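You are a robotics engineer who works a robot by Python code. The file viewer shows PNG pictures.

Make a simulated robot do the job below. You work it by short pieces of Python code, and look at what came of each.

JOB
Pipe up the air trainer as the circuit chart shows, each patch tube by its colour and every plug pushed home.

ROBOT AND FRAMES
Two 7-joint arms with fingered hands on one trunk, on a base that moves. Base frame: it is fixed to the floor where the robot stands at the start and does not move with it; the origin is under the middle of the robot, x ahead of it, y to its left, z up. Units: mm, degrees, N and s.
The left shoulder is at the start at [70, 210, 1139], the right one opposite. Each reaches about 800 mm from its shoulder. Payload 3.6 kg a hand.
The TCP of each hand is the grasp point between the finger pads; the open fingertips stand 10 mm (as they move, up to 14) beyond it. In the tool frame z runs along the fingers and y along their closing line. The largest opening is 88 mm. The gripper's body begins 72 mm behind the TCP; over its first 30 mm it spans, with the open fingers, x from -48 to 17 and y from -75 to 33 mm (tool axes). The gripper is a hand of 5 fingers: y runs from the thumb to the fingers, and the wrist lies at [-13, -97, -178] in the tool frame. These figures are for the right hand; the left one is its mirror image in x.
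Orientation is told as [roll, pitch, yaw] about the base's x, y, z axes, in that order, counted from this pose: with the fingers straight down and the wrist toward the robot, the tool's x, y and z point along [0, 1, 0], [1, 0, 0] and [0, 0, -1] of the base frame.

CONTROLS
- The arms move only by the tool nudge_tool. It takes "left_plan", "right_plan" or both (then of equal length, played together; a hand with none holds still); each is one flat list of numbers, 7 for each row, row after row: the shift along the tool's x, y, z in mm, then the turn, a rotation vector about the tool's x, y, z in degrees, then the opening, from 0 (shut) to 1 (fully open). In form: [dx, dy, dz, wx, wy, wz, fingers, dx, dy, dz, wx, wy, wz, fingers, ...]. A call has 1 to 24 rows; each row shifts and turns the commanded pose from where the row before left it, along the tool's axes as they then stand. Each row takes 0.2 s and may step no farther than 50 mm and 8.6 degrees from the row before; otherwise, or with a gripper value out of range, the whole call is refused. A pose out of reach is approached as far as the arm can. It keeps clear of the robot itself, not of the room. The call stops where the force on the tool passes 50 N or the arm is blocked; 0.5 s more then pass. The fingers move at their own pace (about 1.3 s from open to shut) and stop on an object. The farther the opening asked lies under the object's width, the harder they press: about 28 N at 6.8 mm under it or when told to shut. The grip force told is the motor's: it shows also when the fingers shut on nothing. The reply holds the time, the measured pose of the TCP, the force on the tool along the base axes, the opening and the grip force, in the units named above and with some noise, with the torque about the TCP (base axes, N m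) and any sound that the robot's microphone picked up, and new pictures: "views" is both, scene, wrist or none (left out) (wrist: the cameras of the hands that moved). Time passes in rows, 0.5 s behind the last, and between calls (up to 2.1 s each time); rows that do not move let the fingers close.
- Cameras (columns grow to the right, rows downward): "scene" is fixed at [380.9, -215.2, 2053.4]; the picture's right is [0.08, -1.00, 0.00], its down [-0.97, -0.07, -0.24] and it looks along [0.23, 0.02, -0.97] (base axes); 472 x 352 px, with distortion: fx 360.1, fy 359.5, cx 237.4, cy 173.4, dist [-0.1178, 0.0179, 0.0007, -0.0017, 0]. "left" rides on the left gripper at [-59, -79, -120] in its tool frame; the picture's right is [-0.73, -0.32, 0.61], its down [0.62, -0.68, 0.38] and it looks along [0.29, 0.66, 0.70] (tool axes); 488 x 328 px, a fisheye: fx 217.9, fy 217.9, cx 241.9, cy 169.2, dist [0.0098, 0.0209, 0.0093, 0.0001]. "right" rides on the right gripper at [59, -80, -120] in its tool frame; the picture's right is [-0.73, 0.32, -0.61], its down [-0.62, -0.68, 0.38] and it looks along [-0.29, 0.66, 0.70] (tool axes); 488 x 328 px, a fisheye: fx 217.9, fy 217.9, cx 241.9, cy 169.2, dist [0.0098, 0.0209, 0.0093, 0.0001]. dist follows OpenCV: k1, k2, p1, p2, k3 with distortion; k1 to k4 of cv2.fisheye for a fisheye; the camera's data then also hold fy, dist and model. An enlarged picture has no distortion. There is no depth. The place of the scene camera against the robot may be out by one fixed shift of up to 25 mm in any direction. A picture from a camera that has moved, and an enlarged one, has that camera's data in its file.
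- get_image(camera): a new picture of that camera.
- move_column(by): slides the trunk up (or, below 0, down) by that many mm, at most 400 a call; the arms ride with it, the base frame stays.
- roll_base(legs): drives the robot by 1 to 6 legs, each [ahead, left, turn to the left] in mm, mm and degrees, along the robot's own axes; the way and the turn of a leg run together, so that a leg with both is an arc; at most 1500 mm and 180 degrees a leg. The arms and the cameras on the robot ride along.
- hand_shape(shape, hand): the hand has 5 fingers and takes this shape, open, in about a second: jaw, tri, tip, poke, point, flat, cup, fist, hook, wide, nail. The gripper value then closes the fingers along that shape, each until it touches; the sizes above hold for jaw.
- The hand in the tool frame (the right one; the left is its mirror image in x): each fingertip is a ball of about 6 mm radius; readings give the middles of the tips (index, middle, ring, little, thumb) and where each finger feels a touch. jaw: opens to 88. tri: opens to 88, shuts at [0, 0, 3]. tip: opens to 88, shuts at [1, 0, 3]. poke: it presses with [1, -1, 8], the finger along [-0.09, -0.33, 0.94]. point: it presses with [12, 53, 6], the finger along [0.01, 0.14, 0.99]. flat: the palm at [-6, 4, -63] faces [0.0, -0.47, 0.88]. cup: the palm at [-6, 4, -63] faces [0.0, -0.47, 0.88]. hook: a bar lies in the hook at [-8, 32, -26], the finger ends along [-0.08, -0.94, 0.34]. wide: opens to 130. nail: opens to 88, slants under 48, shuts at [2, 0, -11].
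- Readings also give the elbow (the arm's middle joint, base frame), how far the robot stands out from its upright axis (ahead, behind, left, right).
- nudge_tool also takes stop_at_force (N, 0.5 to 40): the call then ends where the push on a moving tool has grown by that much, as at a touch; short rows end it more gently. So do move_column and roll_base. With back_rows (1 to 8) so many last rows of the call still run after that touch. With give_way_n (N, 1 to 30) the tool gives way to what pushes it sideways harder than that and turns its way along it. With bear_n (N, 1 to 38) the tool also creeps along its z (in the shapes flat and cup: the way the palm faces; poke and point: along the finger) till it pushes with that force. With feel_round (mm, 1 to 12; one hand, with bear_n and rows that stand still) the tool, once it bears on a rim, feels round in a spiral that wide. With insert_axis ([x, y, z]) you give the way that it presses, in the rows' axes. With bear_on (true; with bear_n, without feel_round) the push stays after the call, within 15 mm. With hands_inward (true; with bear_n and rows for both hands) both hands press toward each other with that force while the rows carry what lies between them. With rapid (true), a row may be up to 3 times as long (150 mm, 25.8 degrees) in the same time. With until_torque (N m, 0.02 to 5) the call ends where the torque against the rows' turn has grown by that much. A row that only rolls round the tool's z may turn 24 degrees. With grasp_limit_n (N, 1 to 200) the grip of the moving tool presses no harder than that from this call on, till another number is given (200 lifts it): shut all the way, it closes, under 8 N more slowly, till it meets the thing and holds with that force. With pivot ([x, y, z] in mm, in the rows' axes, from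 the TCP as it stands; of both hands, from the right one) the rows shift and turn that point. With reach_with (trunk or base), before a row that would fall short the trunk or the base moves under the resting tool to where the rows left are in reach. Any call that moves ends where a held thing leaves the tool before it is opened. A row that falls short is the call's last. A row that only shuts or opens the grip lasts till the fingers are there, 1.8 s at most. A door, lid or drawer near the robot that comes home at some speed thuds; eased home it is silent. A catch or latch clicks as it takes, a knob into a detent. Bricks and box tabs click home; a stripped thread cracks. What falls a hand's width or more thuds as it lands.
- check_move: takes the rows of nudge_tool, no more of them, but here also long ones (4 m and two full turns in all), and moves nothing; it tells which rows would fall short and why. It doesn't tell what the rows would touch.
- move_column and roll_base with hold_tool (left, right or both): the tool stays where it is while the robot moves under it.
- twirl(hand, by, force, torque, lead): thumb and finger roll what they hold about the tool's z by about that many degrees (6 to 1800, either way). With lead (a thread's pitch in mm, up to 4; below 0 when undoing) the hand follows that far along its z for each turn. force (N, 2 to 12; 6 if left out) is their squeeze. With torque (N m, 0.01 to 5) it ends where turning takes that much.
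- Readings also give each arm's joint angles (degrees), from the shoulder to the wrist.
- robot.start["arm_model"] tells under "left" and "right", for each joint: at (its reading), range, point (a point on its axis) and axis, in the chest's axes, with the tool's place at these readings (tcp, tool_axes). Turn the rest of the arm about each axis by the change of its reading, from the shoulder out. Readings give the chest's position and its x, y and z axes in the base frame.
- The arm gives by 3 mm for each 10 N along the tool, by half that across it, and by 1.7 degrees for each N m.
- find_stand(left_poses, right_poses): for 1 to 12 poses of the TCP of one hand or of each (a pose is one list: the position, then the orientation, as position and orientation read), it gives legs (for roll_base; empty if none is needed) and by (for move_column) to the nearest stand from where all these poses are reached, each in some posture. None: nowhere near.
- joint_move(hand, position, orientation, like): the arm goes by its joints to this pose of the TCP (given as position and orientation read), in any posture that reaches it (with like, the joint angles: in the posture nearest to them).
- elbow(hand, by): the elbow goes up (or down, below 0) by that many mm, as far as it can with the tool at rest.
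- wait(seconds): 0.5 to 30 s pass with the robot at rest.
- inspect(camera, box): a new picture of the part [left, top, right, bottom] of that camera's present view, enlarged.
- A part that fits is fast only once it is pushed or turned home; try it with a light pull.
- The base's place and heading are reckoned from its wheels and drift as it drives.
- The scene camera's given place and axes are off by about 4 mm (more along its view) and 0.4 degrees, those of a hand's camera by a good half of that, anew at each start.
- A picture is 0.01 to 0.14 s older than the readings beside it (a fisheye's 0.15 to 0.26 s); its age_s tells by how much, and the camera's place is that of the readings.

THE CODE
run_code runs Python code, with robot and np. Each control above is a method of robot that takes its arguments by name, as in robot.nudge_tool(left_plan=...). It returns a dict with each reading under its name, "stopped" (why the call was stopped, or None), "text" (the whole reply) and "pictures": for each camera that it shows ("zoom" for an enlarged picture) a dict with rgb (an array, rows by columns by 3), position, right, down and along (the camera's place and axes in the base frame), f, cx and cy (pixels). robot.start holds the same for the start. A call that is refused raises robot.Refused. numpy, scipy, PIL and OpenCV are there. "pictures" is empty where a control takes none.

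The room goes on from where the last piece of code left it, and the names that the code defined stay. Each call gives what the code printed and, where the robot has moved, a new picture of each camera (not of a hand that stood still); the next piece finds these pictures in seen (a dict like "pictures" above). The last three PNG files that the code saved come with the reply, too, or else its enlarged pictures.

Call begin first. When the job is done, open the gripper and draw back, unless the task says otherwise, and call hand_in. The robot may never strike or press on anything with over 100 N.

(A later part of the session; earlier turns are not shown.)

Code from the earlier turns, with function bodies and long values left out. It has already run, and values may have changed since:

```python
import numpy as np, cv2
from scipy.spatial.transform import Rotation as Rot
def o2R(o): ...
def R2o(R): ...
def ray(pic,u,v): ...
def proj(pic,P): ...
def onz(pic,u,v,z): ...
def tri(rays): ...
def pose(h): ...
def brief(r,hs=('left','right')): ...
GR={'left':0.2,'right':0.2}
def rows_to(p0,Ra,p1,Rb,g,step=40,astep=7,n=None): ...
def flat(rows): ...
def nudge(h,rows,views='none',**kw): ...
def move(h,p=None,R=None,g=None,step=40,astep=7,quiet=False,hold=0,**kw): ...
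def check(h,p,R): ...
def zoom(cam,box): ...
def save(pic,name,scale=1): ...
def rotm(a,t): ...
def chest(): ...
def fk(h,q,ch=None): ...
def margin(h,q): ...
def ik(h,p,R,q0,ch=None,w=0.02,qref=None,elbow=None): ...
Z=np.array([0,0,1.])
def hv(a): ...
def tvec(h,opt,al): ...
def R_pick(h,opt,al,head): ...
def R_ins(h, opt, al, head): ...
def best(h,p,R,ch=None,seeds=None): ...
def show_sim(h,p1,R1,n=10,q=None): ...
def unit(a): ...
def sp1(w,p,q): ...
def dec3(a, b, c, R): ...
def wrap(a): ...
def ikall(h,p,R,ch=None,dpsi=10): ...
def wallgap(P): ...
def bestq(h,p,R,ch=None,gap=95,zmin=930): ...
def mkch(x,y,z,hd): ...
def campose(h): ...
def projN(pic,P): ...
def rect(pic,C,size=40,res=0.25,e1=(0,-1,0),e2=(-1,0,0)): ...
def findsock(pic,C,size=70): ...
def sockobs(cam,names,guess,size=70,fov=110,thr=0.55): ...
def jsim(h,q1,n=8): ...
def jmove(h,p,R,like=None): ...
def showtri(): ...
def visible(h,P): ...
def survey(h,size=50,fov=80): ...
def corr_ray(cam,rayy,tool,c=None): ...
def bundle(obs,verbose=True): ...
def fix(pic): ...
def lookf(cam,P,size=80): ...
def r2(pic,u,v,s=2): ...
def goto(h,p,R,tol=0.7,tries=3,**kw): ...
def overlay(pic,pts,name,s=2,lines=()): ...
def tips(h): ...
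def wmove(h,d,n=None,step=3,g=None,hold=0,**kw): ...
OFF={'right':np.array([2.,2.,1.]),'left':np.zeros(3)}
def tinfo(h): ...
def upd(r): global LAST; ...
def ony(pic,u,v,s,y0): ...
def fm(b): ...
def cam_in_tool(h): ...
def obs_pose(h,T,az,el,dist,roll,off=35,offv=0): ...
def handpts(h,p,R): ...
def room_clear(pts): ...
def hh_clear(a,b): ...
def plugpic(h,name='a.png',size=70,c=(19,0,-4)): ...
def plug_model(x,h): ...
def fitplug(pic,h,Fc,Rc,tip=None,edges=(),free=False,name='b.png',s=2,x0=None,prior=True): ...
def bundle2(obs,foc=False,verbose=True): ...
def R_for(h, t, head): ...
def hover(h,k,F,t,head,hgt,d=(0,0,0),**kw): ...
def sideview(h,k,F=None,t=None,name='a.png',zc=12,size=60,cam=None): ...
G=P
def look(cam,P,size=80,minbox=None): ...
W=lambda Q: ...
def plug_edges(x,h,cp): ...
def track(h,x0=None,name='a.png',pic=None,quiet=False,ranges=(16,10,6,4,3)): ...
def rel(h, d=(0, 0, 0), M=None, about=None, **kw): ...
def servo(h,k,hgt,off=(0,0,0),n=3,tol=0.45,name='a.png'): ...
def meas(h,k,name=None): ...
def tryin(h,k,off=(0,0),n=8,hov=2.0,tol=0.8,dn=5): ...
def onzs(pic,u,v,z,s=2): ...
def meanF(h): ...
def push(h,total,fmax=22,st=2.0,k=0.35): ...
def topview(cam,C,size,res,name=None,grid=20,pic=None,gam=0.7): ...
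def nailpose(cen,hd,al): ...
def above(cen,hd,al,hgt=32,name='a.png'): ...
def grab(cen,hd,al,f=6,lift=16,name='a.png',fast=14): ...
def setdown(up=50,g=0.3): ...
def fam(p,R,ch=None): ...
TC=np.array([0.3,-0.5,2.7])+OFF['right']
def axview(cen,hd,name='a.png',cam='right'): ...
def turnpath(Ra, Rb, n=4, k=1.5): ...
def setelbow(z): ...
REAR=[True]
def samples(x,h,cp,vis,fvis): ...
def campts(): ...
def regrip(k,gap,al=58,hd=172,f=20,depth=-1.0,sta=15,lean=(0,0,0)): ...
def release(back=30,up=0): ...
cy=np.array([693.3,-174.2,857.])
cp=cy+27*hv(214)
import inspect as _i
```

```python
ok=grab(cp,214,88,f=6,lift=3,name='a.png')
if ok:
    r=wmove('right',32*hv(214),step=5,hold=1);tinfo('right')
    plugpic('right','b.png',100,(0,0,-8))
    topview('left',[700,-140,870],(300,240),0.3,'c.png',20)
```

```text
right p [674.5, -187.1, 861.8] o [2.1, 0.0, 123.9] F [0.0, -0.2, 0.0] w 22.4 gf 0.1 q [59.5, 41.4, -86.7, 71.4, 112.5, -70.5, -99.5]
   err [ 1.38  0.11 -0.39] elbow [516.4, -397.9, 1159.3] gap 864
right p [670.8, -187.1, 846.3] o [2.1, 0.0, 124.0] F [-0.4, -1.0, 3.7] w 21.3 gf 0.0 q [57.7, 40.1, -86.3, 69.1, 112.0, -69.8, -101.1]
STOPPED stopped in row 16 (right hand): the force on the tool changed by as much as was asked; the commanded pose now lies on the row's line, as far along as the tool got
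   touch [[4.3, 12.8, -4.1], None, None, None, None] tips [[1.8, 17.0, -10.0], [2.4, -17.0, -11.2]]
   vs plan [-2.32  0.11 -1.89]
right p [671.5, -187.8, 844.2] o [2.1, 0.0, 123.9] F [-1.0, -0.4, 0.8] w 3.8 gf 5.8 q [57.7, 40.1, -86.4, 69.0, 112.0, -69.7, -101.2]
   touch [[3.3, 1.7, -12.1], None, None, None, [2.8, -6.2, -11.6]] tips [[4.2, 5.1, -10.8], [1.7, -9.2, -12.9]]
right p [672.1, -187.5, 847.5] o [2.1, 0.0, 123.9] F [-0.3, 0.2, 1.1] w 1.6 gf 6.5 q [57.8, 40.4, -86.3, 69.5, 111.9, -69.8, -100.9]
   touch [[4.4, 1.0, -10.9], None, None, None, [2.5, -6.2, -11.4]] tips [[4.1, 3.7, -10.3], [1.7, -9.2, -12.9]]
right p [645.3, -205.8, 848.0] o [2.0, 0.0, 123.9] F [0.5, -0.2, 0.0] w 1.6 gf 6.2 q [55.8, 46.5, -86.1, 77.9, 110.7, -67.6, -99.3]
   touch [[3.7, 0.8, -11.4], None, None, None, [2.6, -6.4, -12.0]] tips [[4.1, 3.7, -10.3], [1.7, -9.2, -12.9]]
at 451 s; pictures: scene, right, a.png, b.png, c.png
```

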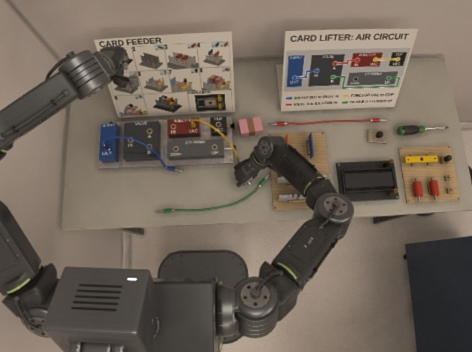

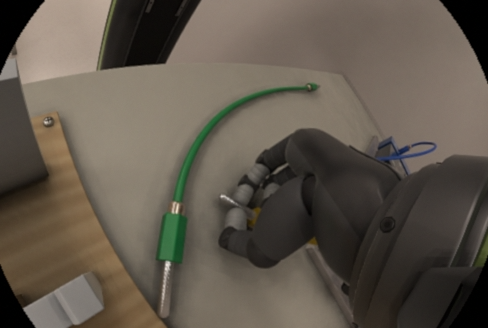

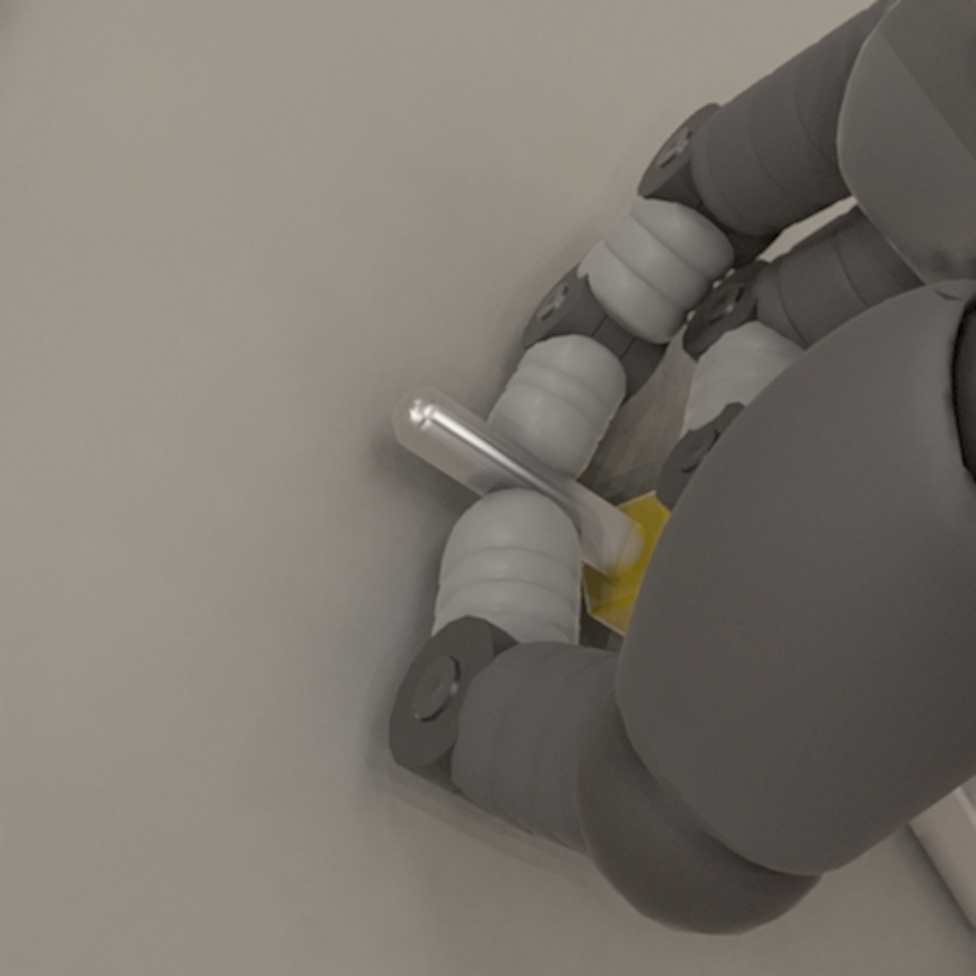

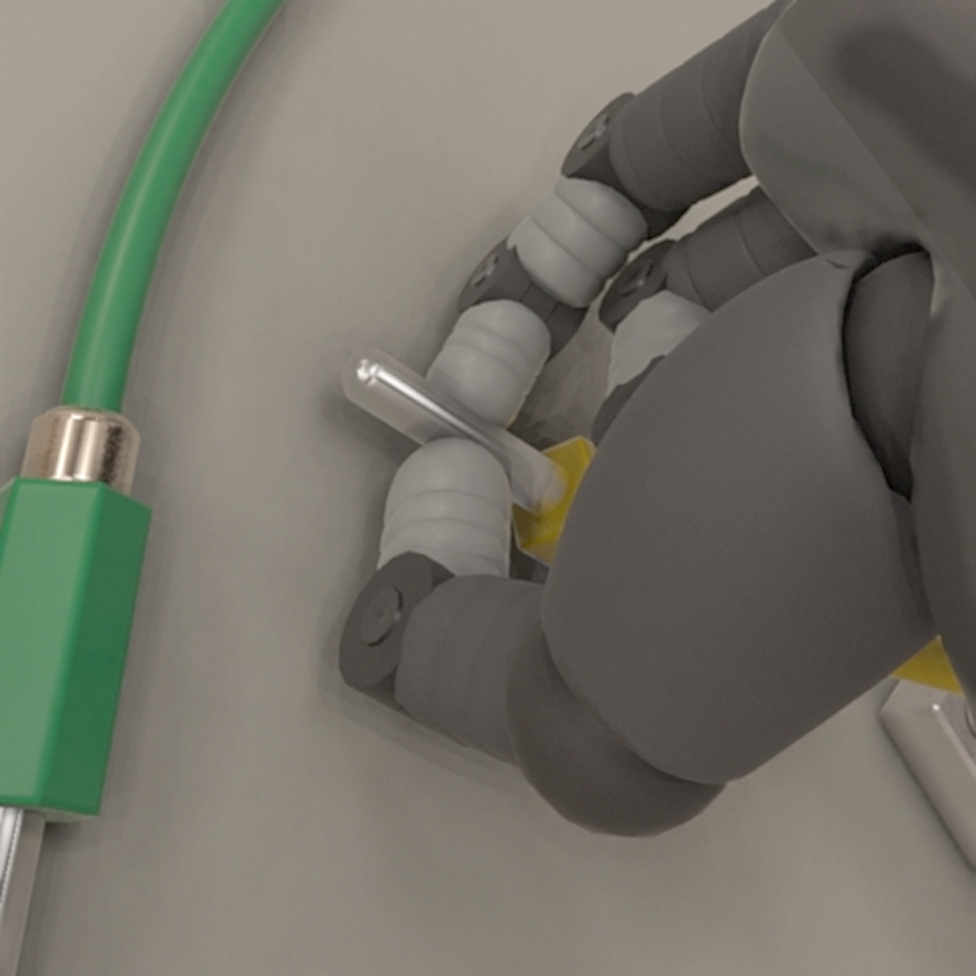

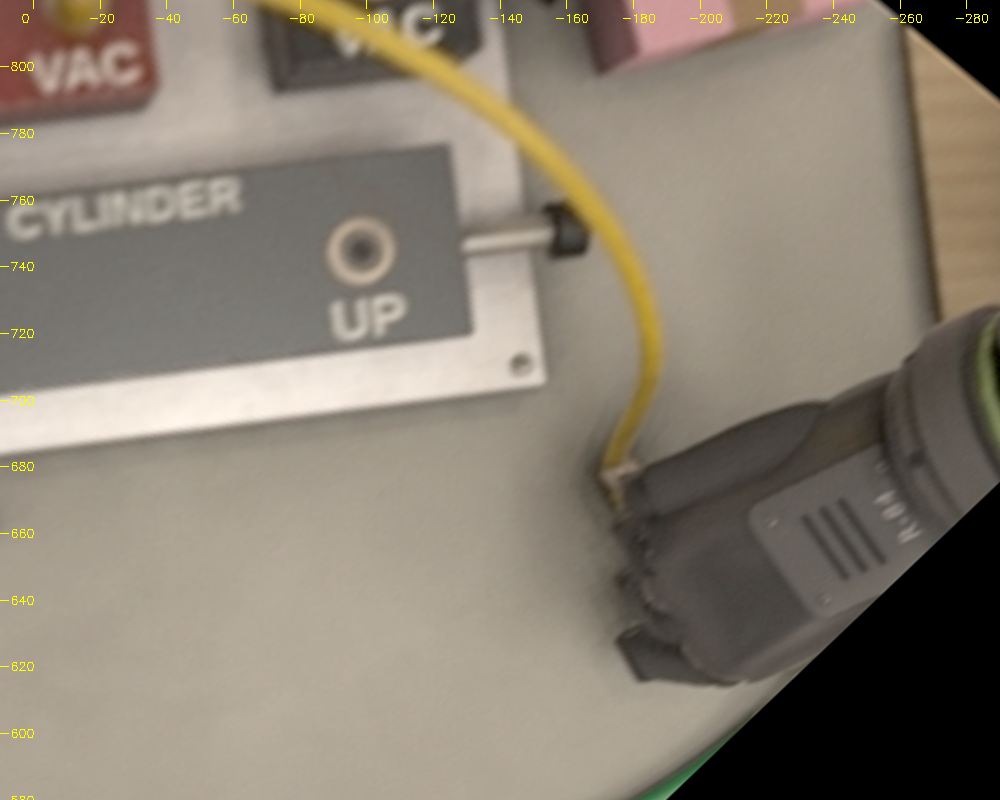

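```python
r=wmove('right',5*hv(214),step=5)
setdown(32,g=0.25)
GR['right']=0.3
cy2=cy+37*hv(214)
z=above(cy2,214,82,name='a.png')
print(cy2)
topview('left',[700,-140,870],(300,240),0.3,'c.png',20)
```

```text
right p [640.0, -207.8, 845.8] o [2.0, 0.0, 123.9] F [1.1, -0.1, 0.2] w 1.6 gf 5.5 q [55.5, 47.3, -86.1, 79.0, 110.5, -67.3, -99.1]
right p [640.2, -207.6, 844.9] o [2.1, 0.0, 123.9] F [0.4, 0.4, -1.0] w 2.6 gf 6.1 q [55.2, 47.1, -86.0, 78.6, 110.4, -67.3, -99.3]
STOPPED stopped in row 4 (right hand): the force on the tool changed by as much as was asked; the commanded pose now lies on the row's line, as far along as the tool got
right p [639.6, -207.3, 845.2] o [2.0, 0.0, 124.0] F [0.1, 0.1, -0.3] w 21.6 gf 0.0 q [55.3, 47.0, -86.0, 78.7, 110.4, -67.3, -99.2]
right p [640.6, -207.9, 877.7] o [2.0, 0.0, 124.0] F [0.2, 0.1, 0.6] w 22.5 gf 0.0 q [57.6, 49.9, -84.7, 84.0, 110.2, -69.4, -95.3]
right p [662.6, -193.4, 879.5] o [8.3, 0.2, 124.0] F [0.0, 0.6, 0.0] w 25.8 gf 0.1 q [64.6, 41.5, -92.3, 72.7, 115.9, -73.9, -94.9]
   err [-1.45 -0.07 -0.43] elbow [524.4, -399.2, 1177.2] gap 866
[ 662.63 -194.89  857.  ]
at 458 s; pictures: scene, right, a.png, c.png
```

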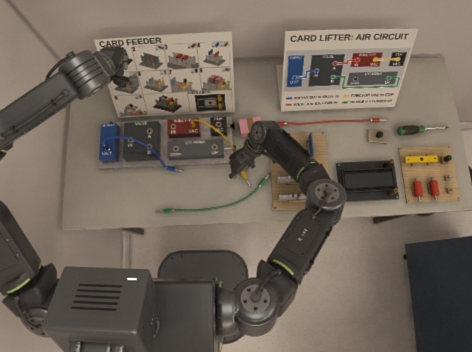

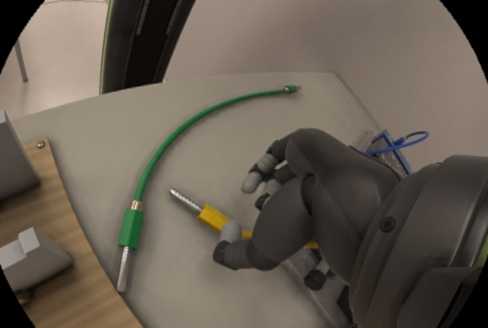

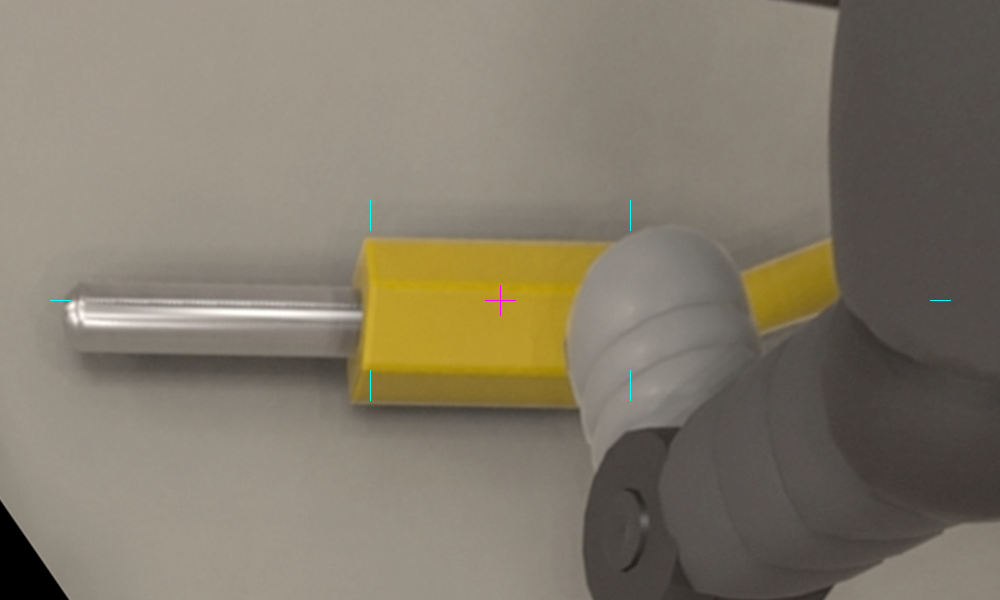

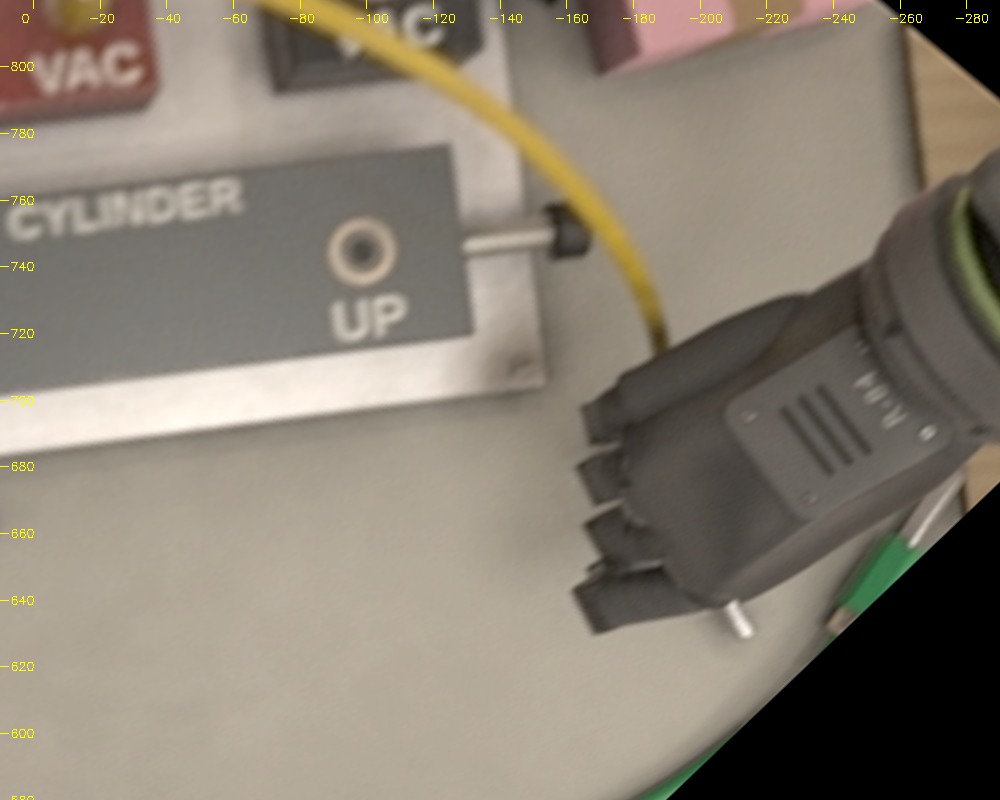

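```python
cy3=cy2+0.5*hv(214)-2.1*hv(124)
ok=grab(cy3,214,80,f=6.5,lift=16,name='a.png')
```

```text
right p [662.7, -193.4, 861.8] o [10.0, -0.2, 123.9] F [0.7, 0.0, -0.1] w 25.8 gf 0.0 q [65.6, 38.5, -97.4, 67.4, 119.5, -73.2, -97.8]
   err [-1.85  2.12 -0.06] elbow [534.0, -387.3, 1176.0] gap 855
right p [665.4, -194.9, 846.2] o [10.0, -0.2, 123.9] F [0.3, -0.7, 0.5] w 25.8 gf 0.1 q [63.7, 36.8, -96.8, 63.5, 119.2, -73.2, -100.2]
STOPPED stopped in row 16 (right hand): the force on the tool changed by as much as was asked; the commanded pose now lies on the row's line, as far along as the tool got
   touch [[-3.2, 16.2, -5.2], None, None, None, None] tips [[1.2, 19.4, -10.1], [1.0, -20.0, -11.0]]
   vs plan [ 0.85  0.62 -1.66]
right p [666.4, -195.8, 844.9] o [10.0, -0.1, 123.9] F [0.8, -1.1, 3.0] w 9.9 gf 5.9 q [63.5, 36.7, -96.7, 63.3, 119.2, -73.2, -100.2]
   touch [[2.7, 4.4, -11.6], None, None, None, [1.2, -8.9, -8.6]] tips [[3.9, 8.8, -11.1], [1.6, -12.6, -12.1]]
right p [663.9, -194.8, 859.7] o [10.0, -0.1, 123.9] F [-0.2, 0.0, -0.4] w 8.1 gf 6.4 q [64.8, 38.4, -96.3, 66.8, 118.7, -73.6, -98.0]
   touch [[3.2, 4.1, -12.4], None, None, None, [1.6, -9.3, -10.4]] tips [[3.1, 8.2, -10.9], [1.4, -13.8, -10.8]]
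at 466 s; pictures: scene, right, a.png
```

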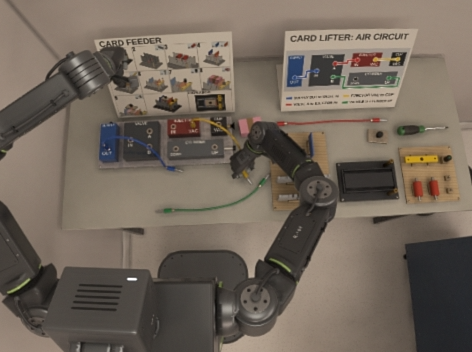

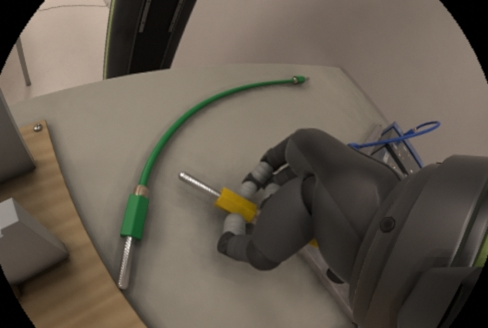

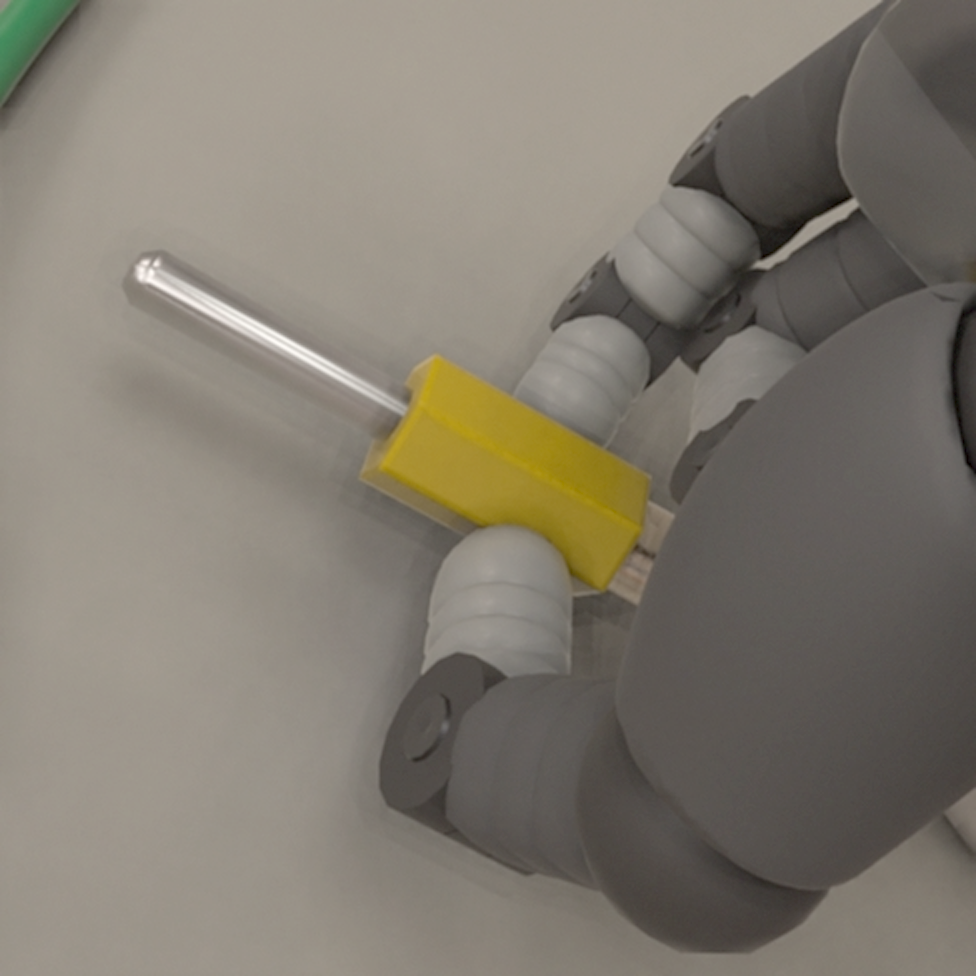

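```python
REAR[0]=True
m=track('right',[16,-2.5,-10,80,0,15],name='a.png')
print(m['axis'],m['tip'])
p,R=pose('right')
for hd in (165,175,190,214):
    Rt=R_for('right',m['t'],hd);pt=G['CUP']+Z*40-Rt@(m['F']+30*m['t'])
    print(hd,pt,R2o(Rt),'cam',pt+Rt@np.array([63,-84,-128.])-40*Z,turnpath(R,Rt)[1])
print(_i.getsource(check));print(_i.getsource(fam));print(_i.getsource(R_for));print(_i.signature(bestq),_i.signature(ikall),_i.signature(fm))
```

```text
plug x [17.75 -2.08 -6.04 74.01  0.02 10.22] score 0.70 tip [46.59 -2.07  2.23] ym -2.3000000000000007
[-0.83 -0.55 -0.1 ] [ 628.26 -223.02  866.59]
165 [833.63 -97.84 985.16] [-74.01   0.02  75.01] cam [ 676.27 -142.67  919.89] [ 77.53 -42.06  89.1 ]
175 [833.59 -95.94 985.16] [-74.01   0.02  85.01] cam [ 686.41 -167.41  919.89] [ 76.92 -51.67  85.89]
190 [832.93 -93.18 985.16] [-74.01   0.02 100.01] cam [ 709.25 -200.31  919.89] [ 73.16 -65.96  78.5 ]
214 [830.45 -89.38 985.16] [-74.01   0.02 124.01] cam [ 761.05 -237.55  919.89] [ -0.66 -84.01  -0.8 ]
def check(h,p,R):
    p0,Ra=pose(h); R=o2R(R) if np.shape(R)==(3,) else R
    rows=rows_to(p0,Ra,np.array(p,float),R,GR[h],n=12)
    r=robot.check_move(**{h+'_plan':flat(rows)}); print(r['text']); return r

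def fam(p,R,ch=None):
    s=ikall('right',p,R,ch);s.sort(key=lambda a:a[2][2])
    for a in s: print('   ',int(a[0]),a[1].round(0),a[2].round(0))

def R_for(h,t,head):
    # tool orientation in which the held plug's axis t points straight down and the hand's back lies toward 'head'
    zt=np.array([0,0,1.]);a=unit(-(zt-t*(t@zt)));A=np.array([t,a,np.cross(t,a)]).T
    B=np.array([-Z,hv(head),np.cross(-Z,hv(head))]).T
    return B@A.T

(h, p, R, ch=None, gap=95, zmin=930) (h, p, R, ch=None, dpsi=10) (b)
at 466 s; pictures: a.png
```

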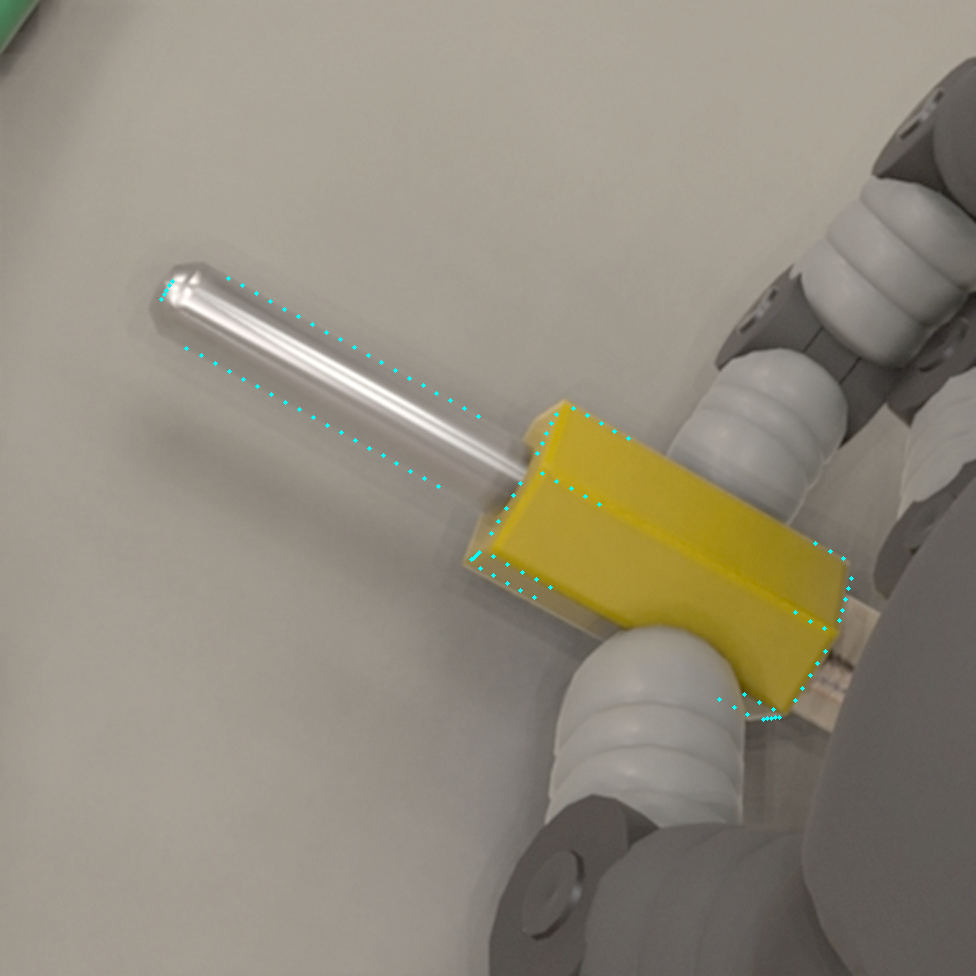

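```python
p,R=pose('right')
t=m['t'];F=m['F']
R1=R_for('right',t,195)
Rt=R_for('right',t,178);pt=G['CUP']+Z*40-Rt@(F+30*t)
def interpR(Ra,Rb,s): return Ra@Rot.from_rotvec(s*Rot.from_matrix(Ra.T@Rb).as_rotvec()).as_matrix()
WP=[(p+[10,5,60],R),(np.array([715,-175,970.]),interpR(R,Rt,0.3)),(np.array([765,-150,1000.]),interpR(R,Rt,0.65)),(np.array([815,-110,1005.]),Rt),(pt,Rt)]
rows=[];pa,Ra=p,R
for pb,Rb in WP:
    rows+=rows_to(pa,Ra,pb,Rb,0,n=4);pa,Ra=pb,Rb
print(robot.check_move(right_plan=flat(rows))['text'])
for pb,Rb in WP:
    print(pb,R2o(Rb),'cam',pb+Rb@np.array([63,-84,-128.]),'wrist',pb+Rb@np.array([-13,-97,-178.]))
    s=ikall('right',pb,Rb,None);s.sort(key=lambda a:a[2][2])
    for a in s[::3]: print('   ',int(a[0]),a[1].round(0),a[2].round(0))
```

```text
every row is in reach
right fingertips at the last pose, as now bent (base frame): [[822.0, -87.0, 986.0], [787.0, -96.0, 1006.0], [785.0, -99.0, 1021.0], [784.0, -99.0, 1032.0], [821.0, -109.0, 987.0]]
[ 673.9 -189.8  919.7] [ 10.   -0.1 123.9] cam [ 687.84 -281.93 1056.55] wrist [ 764.45 -246.18 1092.57]
    2 [ 71.  41. -95.  72. 120. -78. -93.] [ 537. -396. 1201.]
    7 [  78.   40. -108.   72.  -52.   73.   84.] [ 547. -391. 1225.]
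    15 [  90.   34. -132.   72.  148.  -65. -106.] [ 565. -368. 1269.]
    4 [  95.   30. -142.   72.  -21.   62.   68.] [ 573. -351. 1288.]
[ 715. -175.  970.] [-14.9    5.71 113.75] cam [ 658.51 -279.5  1085.32] wrist [ 716.45 -260.75 1154.14]
    2 [ 41.  44. -44.  93.  85. -78. -82.] [ 474. -423. 1126.]
    10 [ 49.  49. -57.  93. -88.  71.  99.] [ 483. -438. 1156.]
    24 [ 71.  53. -87.  93. 106. -56. -84.] [ 502. -449. 1220.]
    31 [  83.   52. -104.   93.  -65.   49.   93.] [ 512. -446. 1253.]
    14 [ 102.   46. -132.   93.  138.  -37. -100.] [ 532. -423. 1314.]
    3 [ 108.   40. -144.   93.  -27.   33.   69.] [ 541. -403. 1341.]
[ 765. -150. 1000.] [-44.84   6.26 100.1 ] cam [ 645.92 -250.89 1055.23] wrist [ 664.84 -250.78 1145.16]
    4 [ 18.  20.  -7. 106.  51. -76. -94.] [ 411. -329. 1020.]
    11 [  20.   27.  -14.  106. -125.   70.   91.] [ 417. -364. 1037.]
    25 [ 27.  42. -31. 106.  62. -56. -79.] [ 434. -421. 1085.]
    32 [  34.   48.  -42.  106. -115.   48.  105.] [ 445. -442. 1116.]
    37 [ 55.  57. -71. 106.  70. -33. -65.] [ 470. -466. 1184.]
    37 [  69.   58.  -90.  106. -110.   26.  120.] [ 483. -468. 1220.]
    22 [  96.   53. -124.  106.   61.  -10.  -38.] [ 510. -452. 1291.]
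    1 [ 105.   48. -138.  106. -163.    5. -168.] [ 522. -434. 1323.]
[ 815. -110. 1005.] [-74.01   0.02  88.01] cam [ 671.76 -189.07  979.74] wrist [ 644.2  -201.09 1066.57]
    22 [  10.   -1.   -0.  101.   43.  -45. -122.] [ 363. -229.  990.]
    27 [  10.    7.   -7.  101. -137.   40.   66.] [ 369. -266.  992.]
    37 [  11.   14.  -13.  101.   42.  -34. -104.] [ 377. -301.  999.]
    7 [  11.  -16.   13.  101. -139.   56.   43.] [ 362. -157. 1002.]
    42 [ 17.  28. -29. 101.  31. -25. -78.] [ 403. -363. 1030.]
    4 [  22.   34.  -38.  101. -160.   21.  120.] [ 420. -388. 1052.]
    42 [ 47.  47. -74. 101. -25. -22.   8.] [ 476. -430. 1136.]
    42 [  69.   48. -104.  101.  -39.  -31.   38.] [ 514. -427. 1199.]
    26 [  79.   45. -118.  101.  138.   36. -131.] [ 532. -416. 1230.]
    6 [  94.   35. -141.  101.  -43.  -47.   66.] [ 561. -377. 1285.]
[833.52 -95.38 985.16] [-74.01   0.02  88.01] cam [ 690.28 -174.45  959.89] wrist [ 662.72 -186.47 1046.73]
    20 [  12.   -3.   -0.   94.   45.  -41. -127.] [ 376. -218.  994.]
    27 [  13.    4.   -7.   94. -135.   36.   61.] [ 382. -252.  995.]
    34 [  14.   11.  -15.   94.   44.  -31. -109.] [ 391. -285. 1001.]
    6 [  14.  -17.   14.   94. -138.   52.   38.] [ 375. -151. 1007.]
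    47 [ 20.  24. -31.  94.  33. -21. -82.] [ 416. -343. 1028.]
    4 [  25.   30.  -40.   94. -159.   18.  118.] [ 432. -367. 1047.]
    50 [ 47.  42. -74.  94. -29. -20.  11.] [ 487. -407. 1124.]
    19 [  56.   43.  -88.   94.  142.   24. -152.] [ 505. -409. 1152.]
    32 [  75.   40. -114.   94.  -45.  -34.   51.] [ 540. -396. 1210.]
    20 [  83.   37. -126.   94.  135.   39. -121.] [ 555. -380. 1237.]
    0 [  94.   26. -147.   94.  -43.  -50.   75.] [ 578. -335. 1284.]
at 466 s; pictures: scene
```

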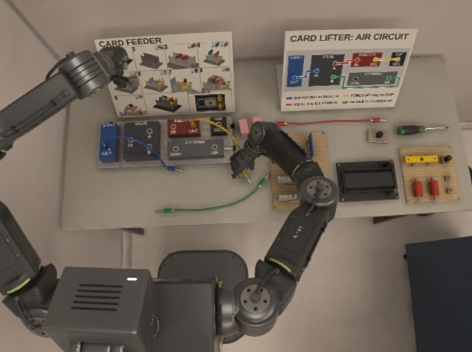

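```python
for pb,Rb in WP[:3]:
    r=move('right',pb,Rb,step=10,astep=4);tinfo('right')
    if r['stopped'] or r['right_grip_width']<5: break
m=track('right',name='a.png')
topview('left',[760,-100,920],(360,280),0.36,'c.png',20)
```

```text
right p [673.8, -189.8, 920.4] o [10.0, -0.1, 123.9] F [0.2, -0.2, -0.5] w 8.1 gf 6.2 q [76.2, 40.8, -104.0, 73.5, 125.6, -74.3, -94.2]
   err [-0.1  0.   0.7] ang 0.0
   touch [[3.0, 4.5, -11.6], None, None, None, [1.6, -8.6, -9.8]] tips [[3.1, 8.2, -10.9], [1.4, -13.8, -10.8]]
right p [716.5, -174.0, 970.1] o [-15.0, 5.8, 114.3] F [-0.6, -0.2, -0.1] w 8.0 gf 6.3 q [82.2, 53.0, -102.4, 94.6, 113.7, -49.8, -86.3]
   err [1.5 1.  0.1] ang 0.57
   touch [[3.1, 4.3, -12.3], None, None, None, [1.7, -8.6, -10.6]] tips [[3.1, 8.2, -10.9], [1.4, -13.8, -10.8]]
right p [765.2, -152.7, 1000.1] o [-44.7, 6.4, 100.0] F [1.0, 0.1, -0.3] w 8.0 gf 6.6 q [80.5, 57.8, -103.9, 107.2, 68.2, -20.2, -52.4]
   err [ 0.2 -2.7  0.1] ang 0.22
   touch [[2.5, 3.6, -11.3], None, None, None, [2.0, -9.5, -9.6]] tips [[3.1, 8.2, -10.9], [1.4, -13.8, -10.8]]
   plug x [18.41 -2.91 -6.94 78.21 -2.25 11.41] score 0.77 tip [47.76 -4.09 -0.81] ym -2.6500000000000004
at 472 s; pictures: scene, right, a.png, c.png
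```

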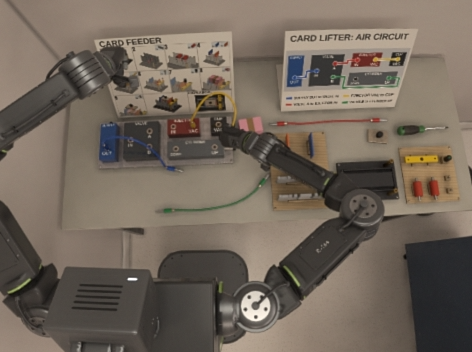

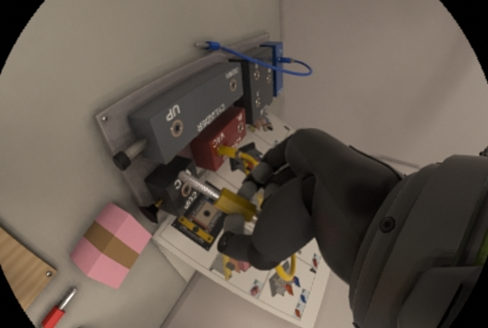

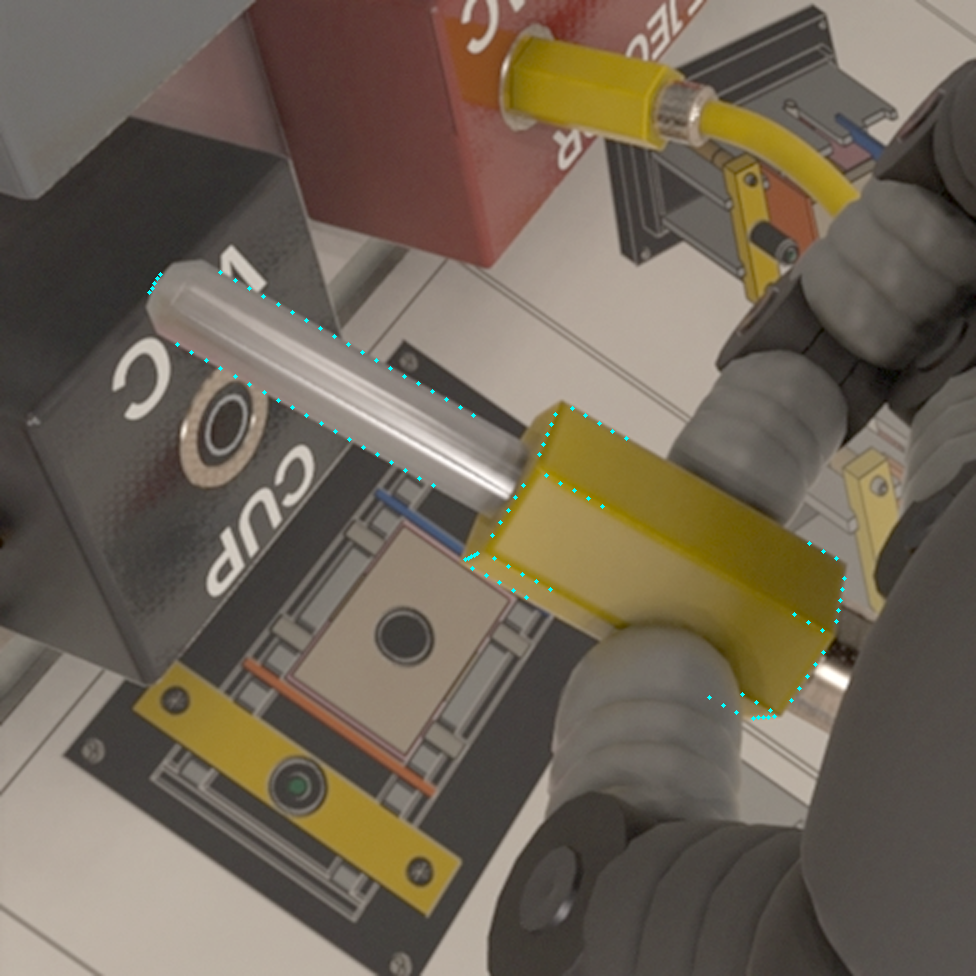

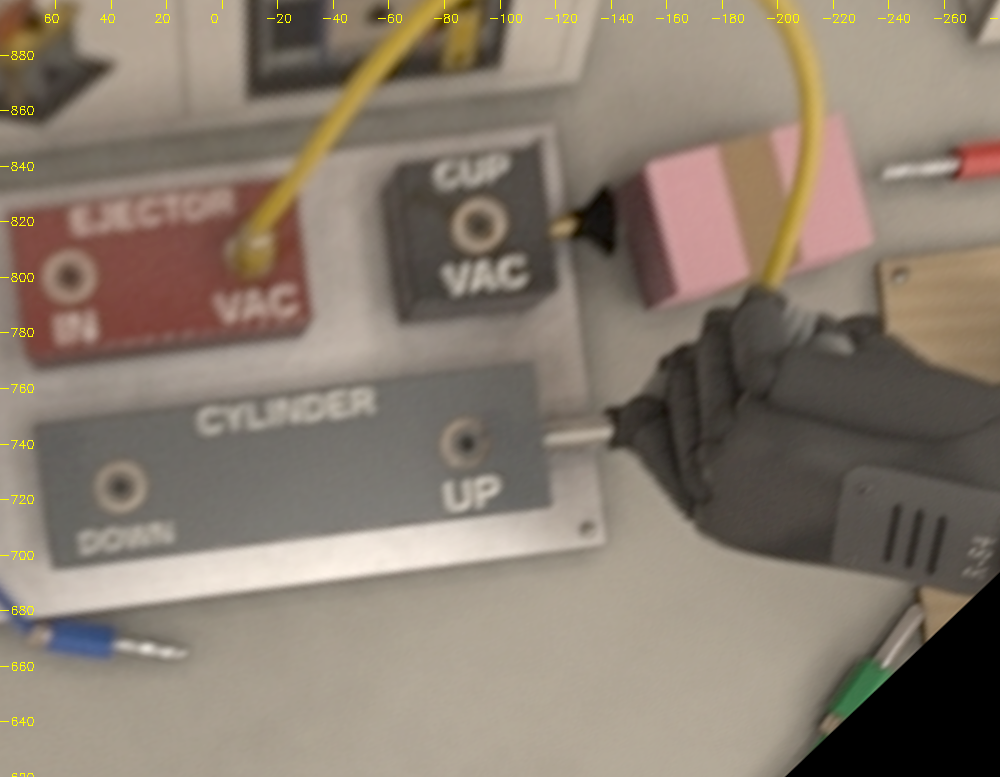

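```python
r=move('right',*WP[3],step=8,astep=3.5);tinfo('right')
m=track('right',name=None)
hover('right','CUP',m['F'],m['t'],178,25,step=8,astep=3)
m=meas('right','CUP','a.png');tinfo('right');print('cam',campts())
sideview('right','CUP',m['F'],m['t'],'b.png',zc=20,size=80)
topview('left',[800,-80,920],(360,320),0.36,'c.png',20)
```

```text
right p [814.6, -109.5, 1004.7] o [-74.1, -0.2, 87.7] F [-0.5, -0.2, -0.2] w 8.2 gf 6.4 q [33.7, 43.5, -56.6, 102.4, -7.9, -20.4, -18.9]
   err [-0.4  0.5 -0.3] ang 0.39
   touch [[3.4, 3.8, -11.9], None, None, None, [2.1, -9.2, -9.9]] tips [[3.1, 8.2, -10.9], [1.4, -13.8, -10.8]]
   plug x [18.46 -2.73 -6.99 77.78 -2.04  8.88] score 0.81 tip [47.76 -3.79 -0.64] ym -2.4
right p [834.0, -95.7, 970.4] o [-78.0, -1.8, 87.4] F [0.8, 0.2, -0.6] w 8.2 gf 6.6 q [27.0, 33.2, -48.2, 90.8, -19.1, -11.1, -19.7]
   err [ 0.43 -0.28 -1.  ] elbow [438.6, -377.6, 1054.7] gap 835
   tip-socket [ 0.6  -0.45 23.97] axis [ 0. -0. -1.]
  tip-socket [ 0.68  0.1  24.07] tilt 0.7 [-0.01 -0.01] x [18.5 -2.7 -7.1 78.6 -2.2  9.1] sc 0.72 F [0.8, 0.2, -0.6]
   touch [[2.7, 3.9, -12.1], None, None, None, [2.3, -9.0, -9.4]] tips [[3.1, 8.2, -10.9], [1.4, -13.8, -10.8]]
cam [ 692.08 -172.2   932.77]
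view dir [0.87 0.49 0.  ] right [ 0.49 -0.87  0.  ] px/mm 11.25 cam [ 697.92 -167.6   934.58]
at 478 s; pictures: scene, right, a.png, b.png, c.png
```

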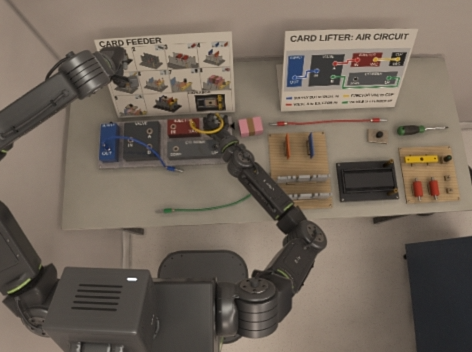

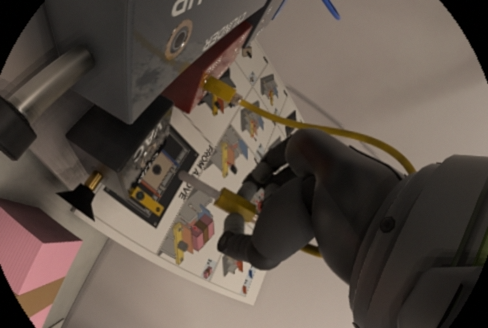

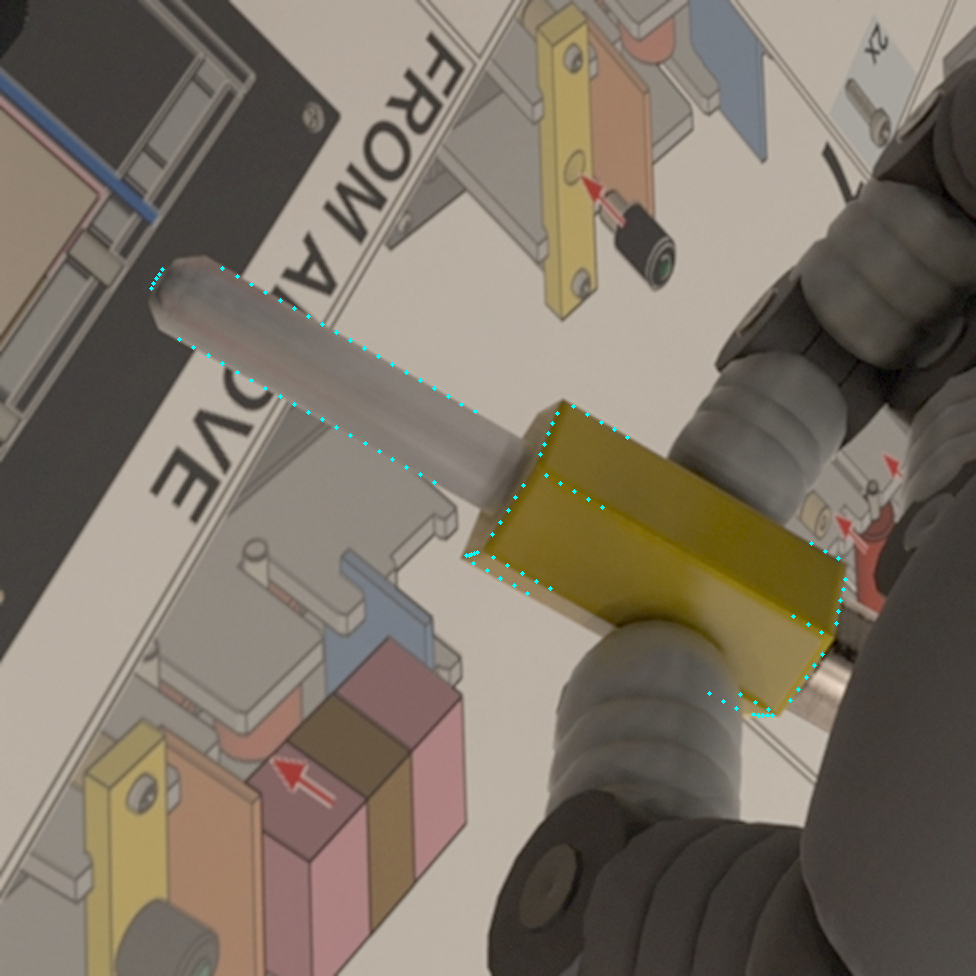

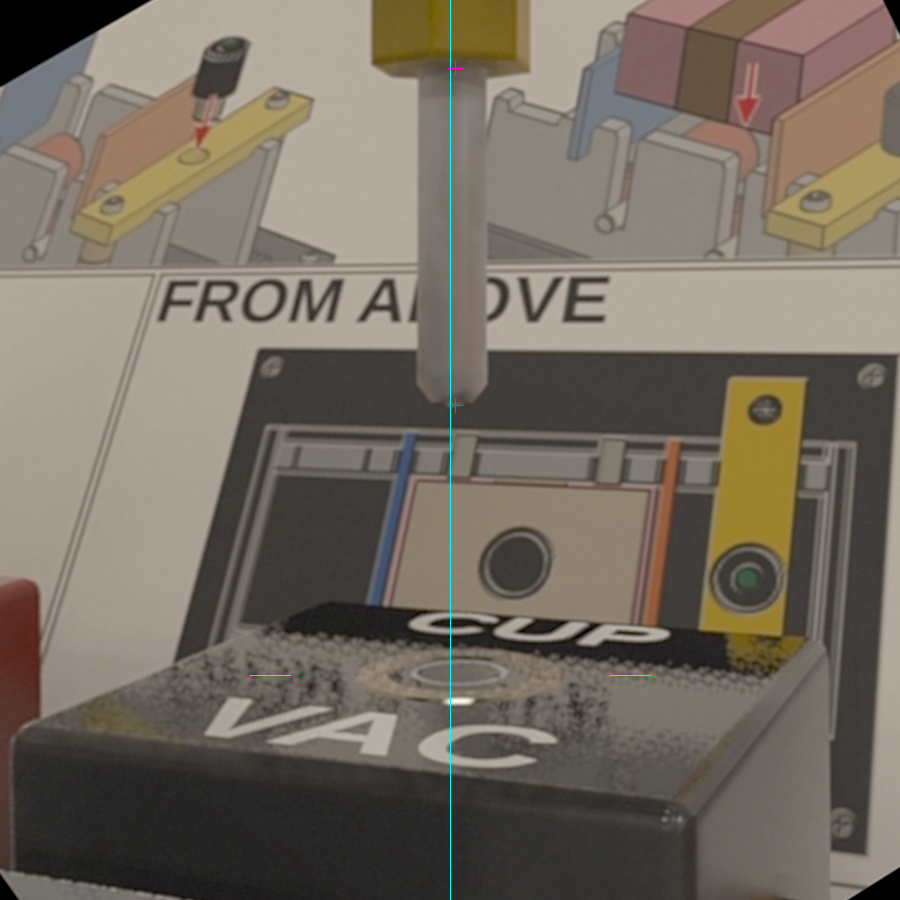

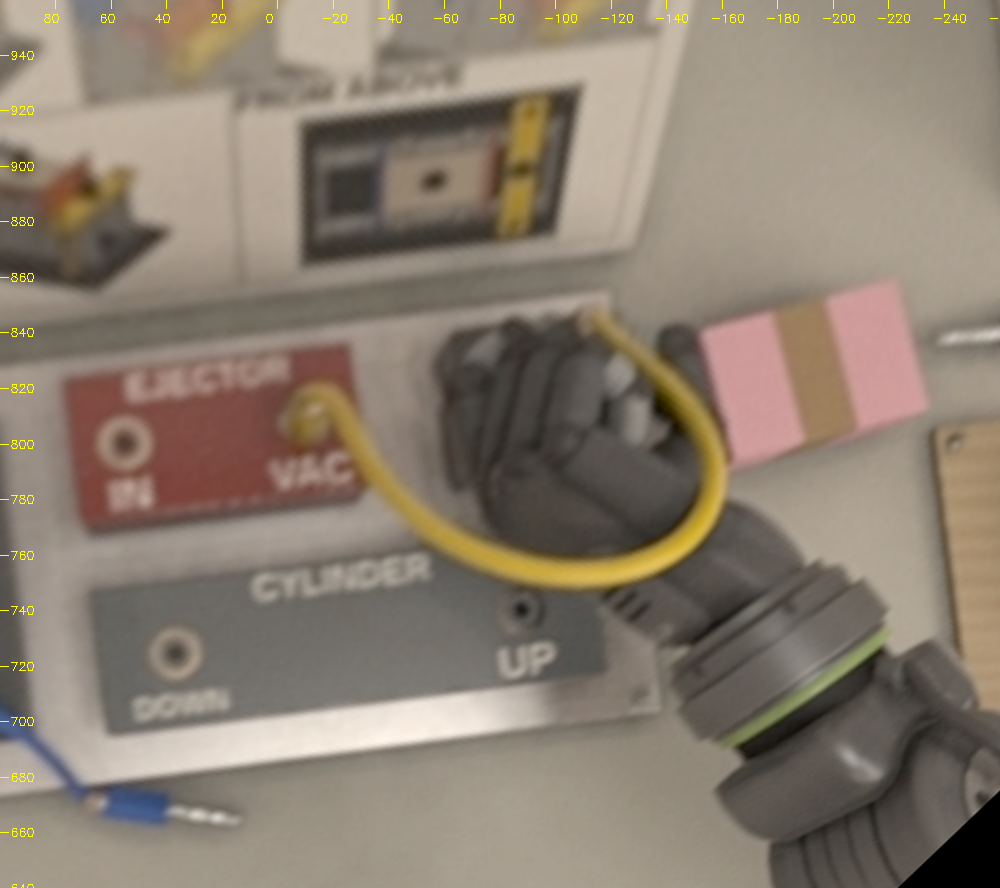

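```python
r=wmove('right',[0,0,-19],step=5,stop_at_force=3)
m=tryin('right','CUP',off=(0.3,-0.6),dn=7)
tinfo('right')
mm=track('right',name='a.png',quiet=True)
sideview('right','CUP',mm['F'],mm['t'],'b.png',zc=15,size=70)
```

```text
right p [834.9, -95.9, 952.9] o [-78.1, -1.8, 87.3] F [0.5, -0.8, -0.1] w 8.2 gf 6.1 q [24.7, 30.6, -45.7, 87.4, -21.7, -8.0, -20.4]
  tip-socket [1.79 0.18 4.67] tilt 0.2 [0. 0.] x [18.4 -2.6 -6.9 77.9 -1.7  9.4] sc 0.72 F [0.5, -0.8, -0.1]
  tip-socket [ 1.85 -0.96  3.4 ] tilt 0.5 [0.01 0.  ] x [18.4 -2.7 -7.1 77.8 -1.5  9.6] sc 0.82 F [-0.2, 0.8, -0.6]
  tip-socket [-0.88  1.74  1.55] tilt 0.2 [-0. -0.] x [18.4 -2.6 -6.8 78.2 -1.8  9.9] sc 0.79 F [0.0, -0.3, 0.3]
  tip-socket [-1.25 -2.31  1.78] tilt 0.2 [-0. -0.] x [18.5 -2.8 -7.2 78.4 -1.8  9.9] sc 0.75 F [0.0, 0.1, -0.7]
  tip-socket [ 0.95 -0.67  1.76] tilt 0.4 [0.   0.01] x [18.4 -2.7 -7.  77.8 -1.5 10.1] sc 0.76 F [0.6, -0.3, -0.1]
  down: None
  tip-socket [ 0.48 -0.52 -6.24] tilt 0.5 [-0.01 -0.  ] x [18.8 -2.9 -7.4 78.5 -1.9  9.6] sc 0.75 F [0.4, -0.3, -0.9]
   touch [[3.5, 3.7, -11.8], None, None, None, [2.5, -8.8, -9.8]] tips [[3.1, 8.2, -10.9], [1.9, -13.3, -10.5]]
view dir [0.87 0.49 0.  ] right [ 0.49 -0.87  0.  ] px/mm 12.857142857142858 cam [ 697.92 -168.    904.58]
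at 483 s; pictures: scene, right, a.png, b.png
```

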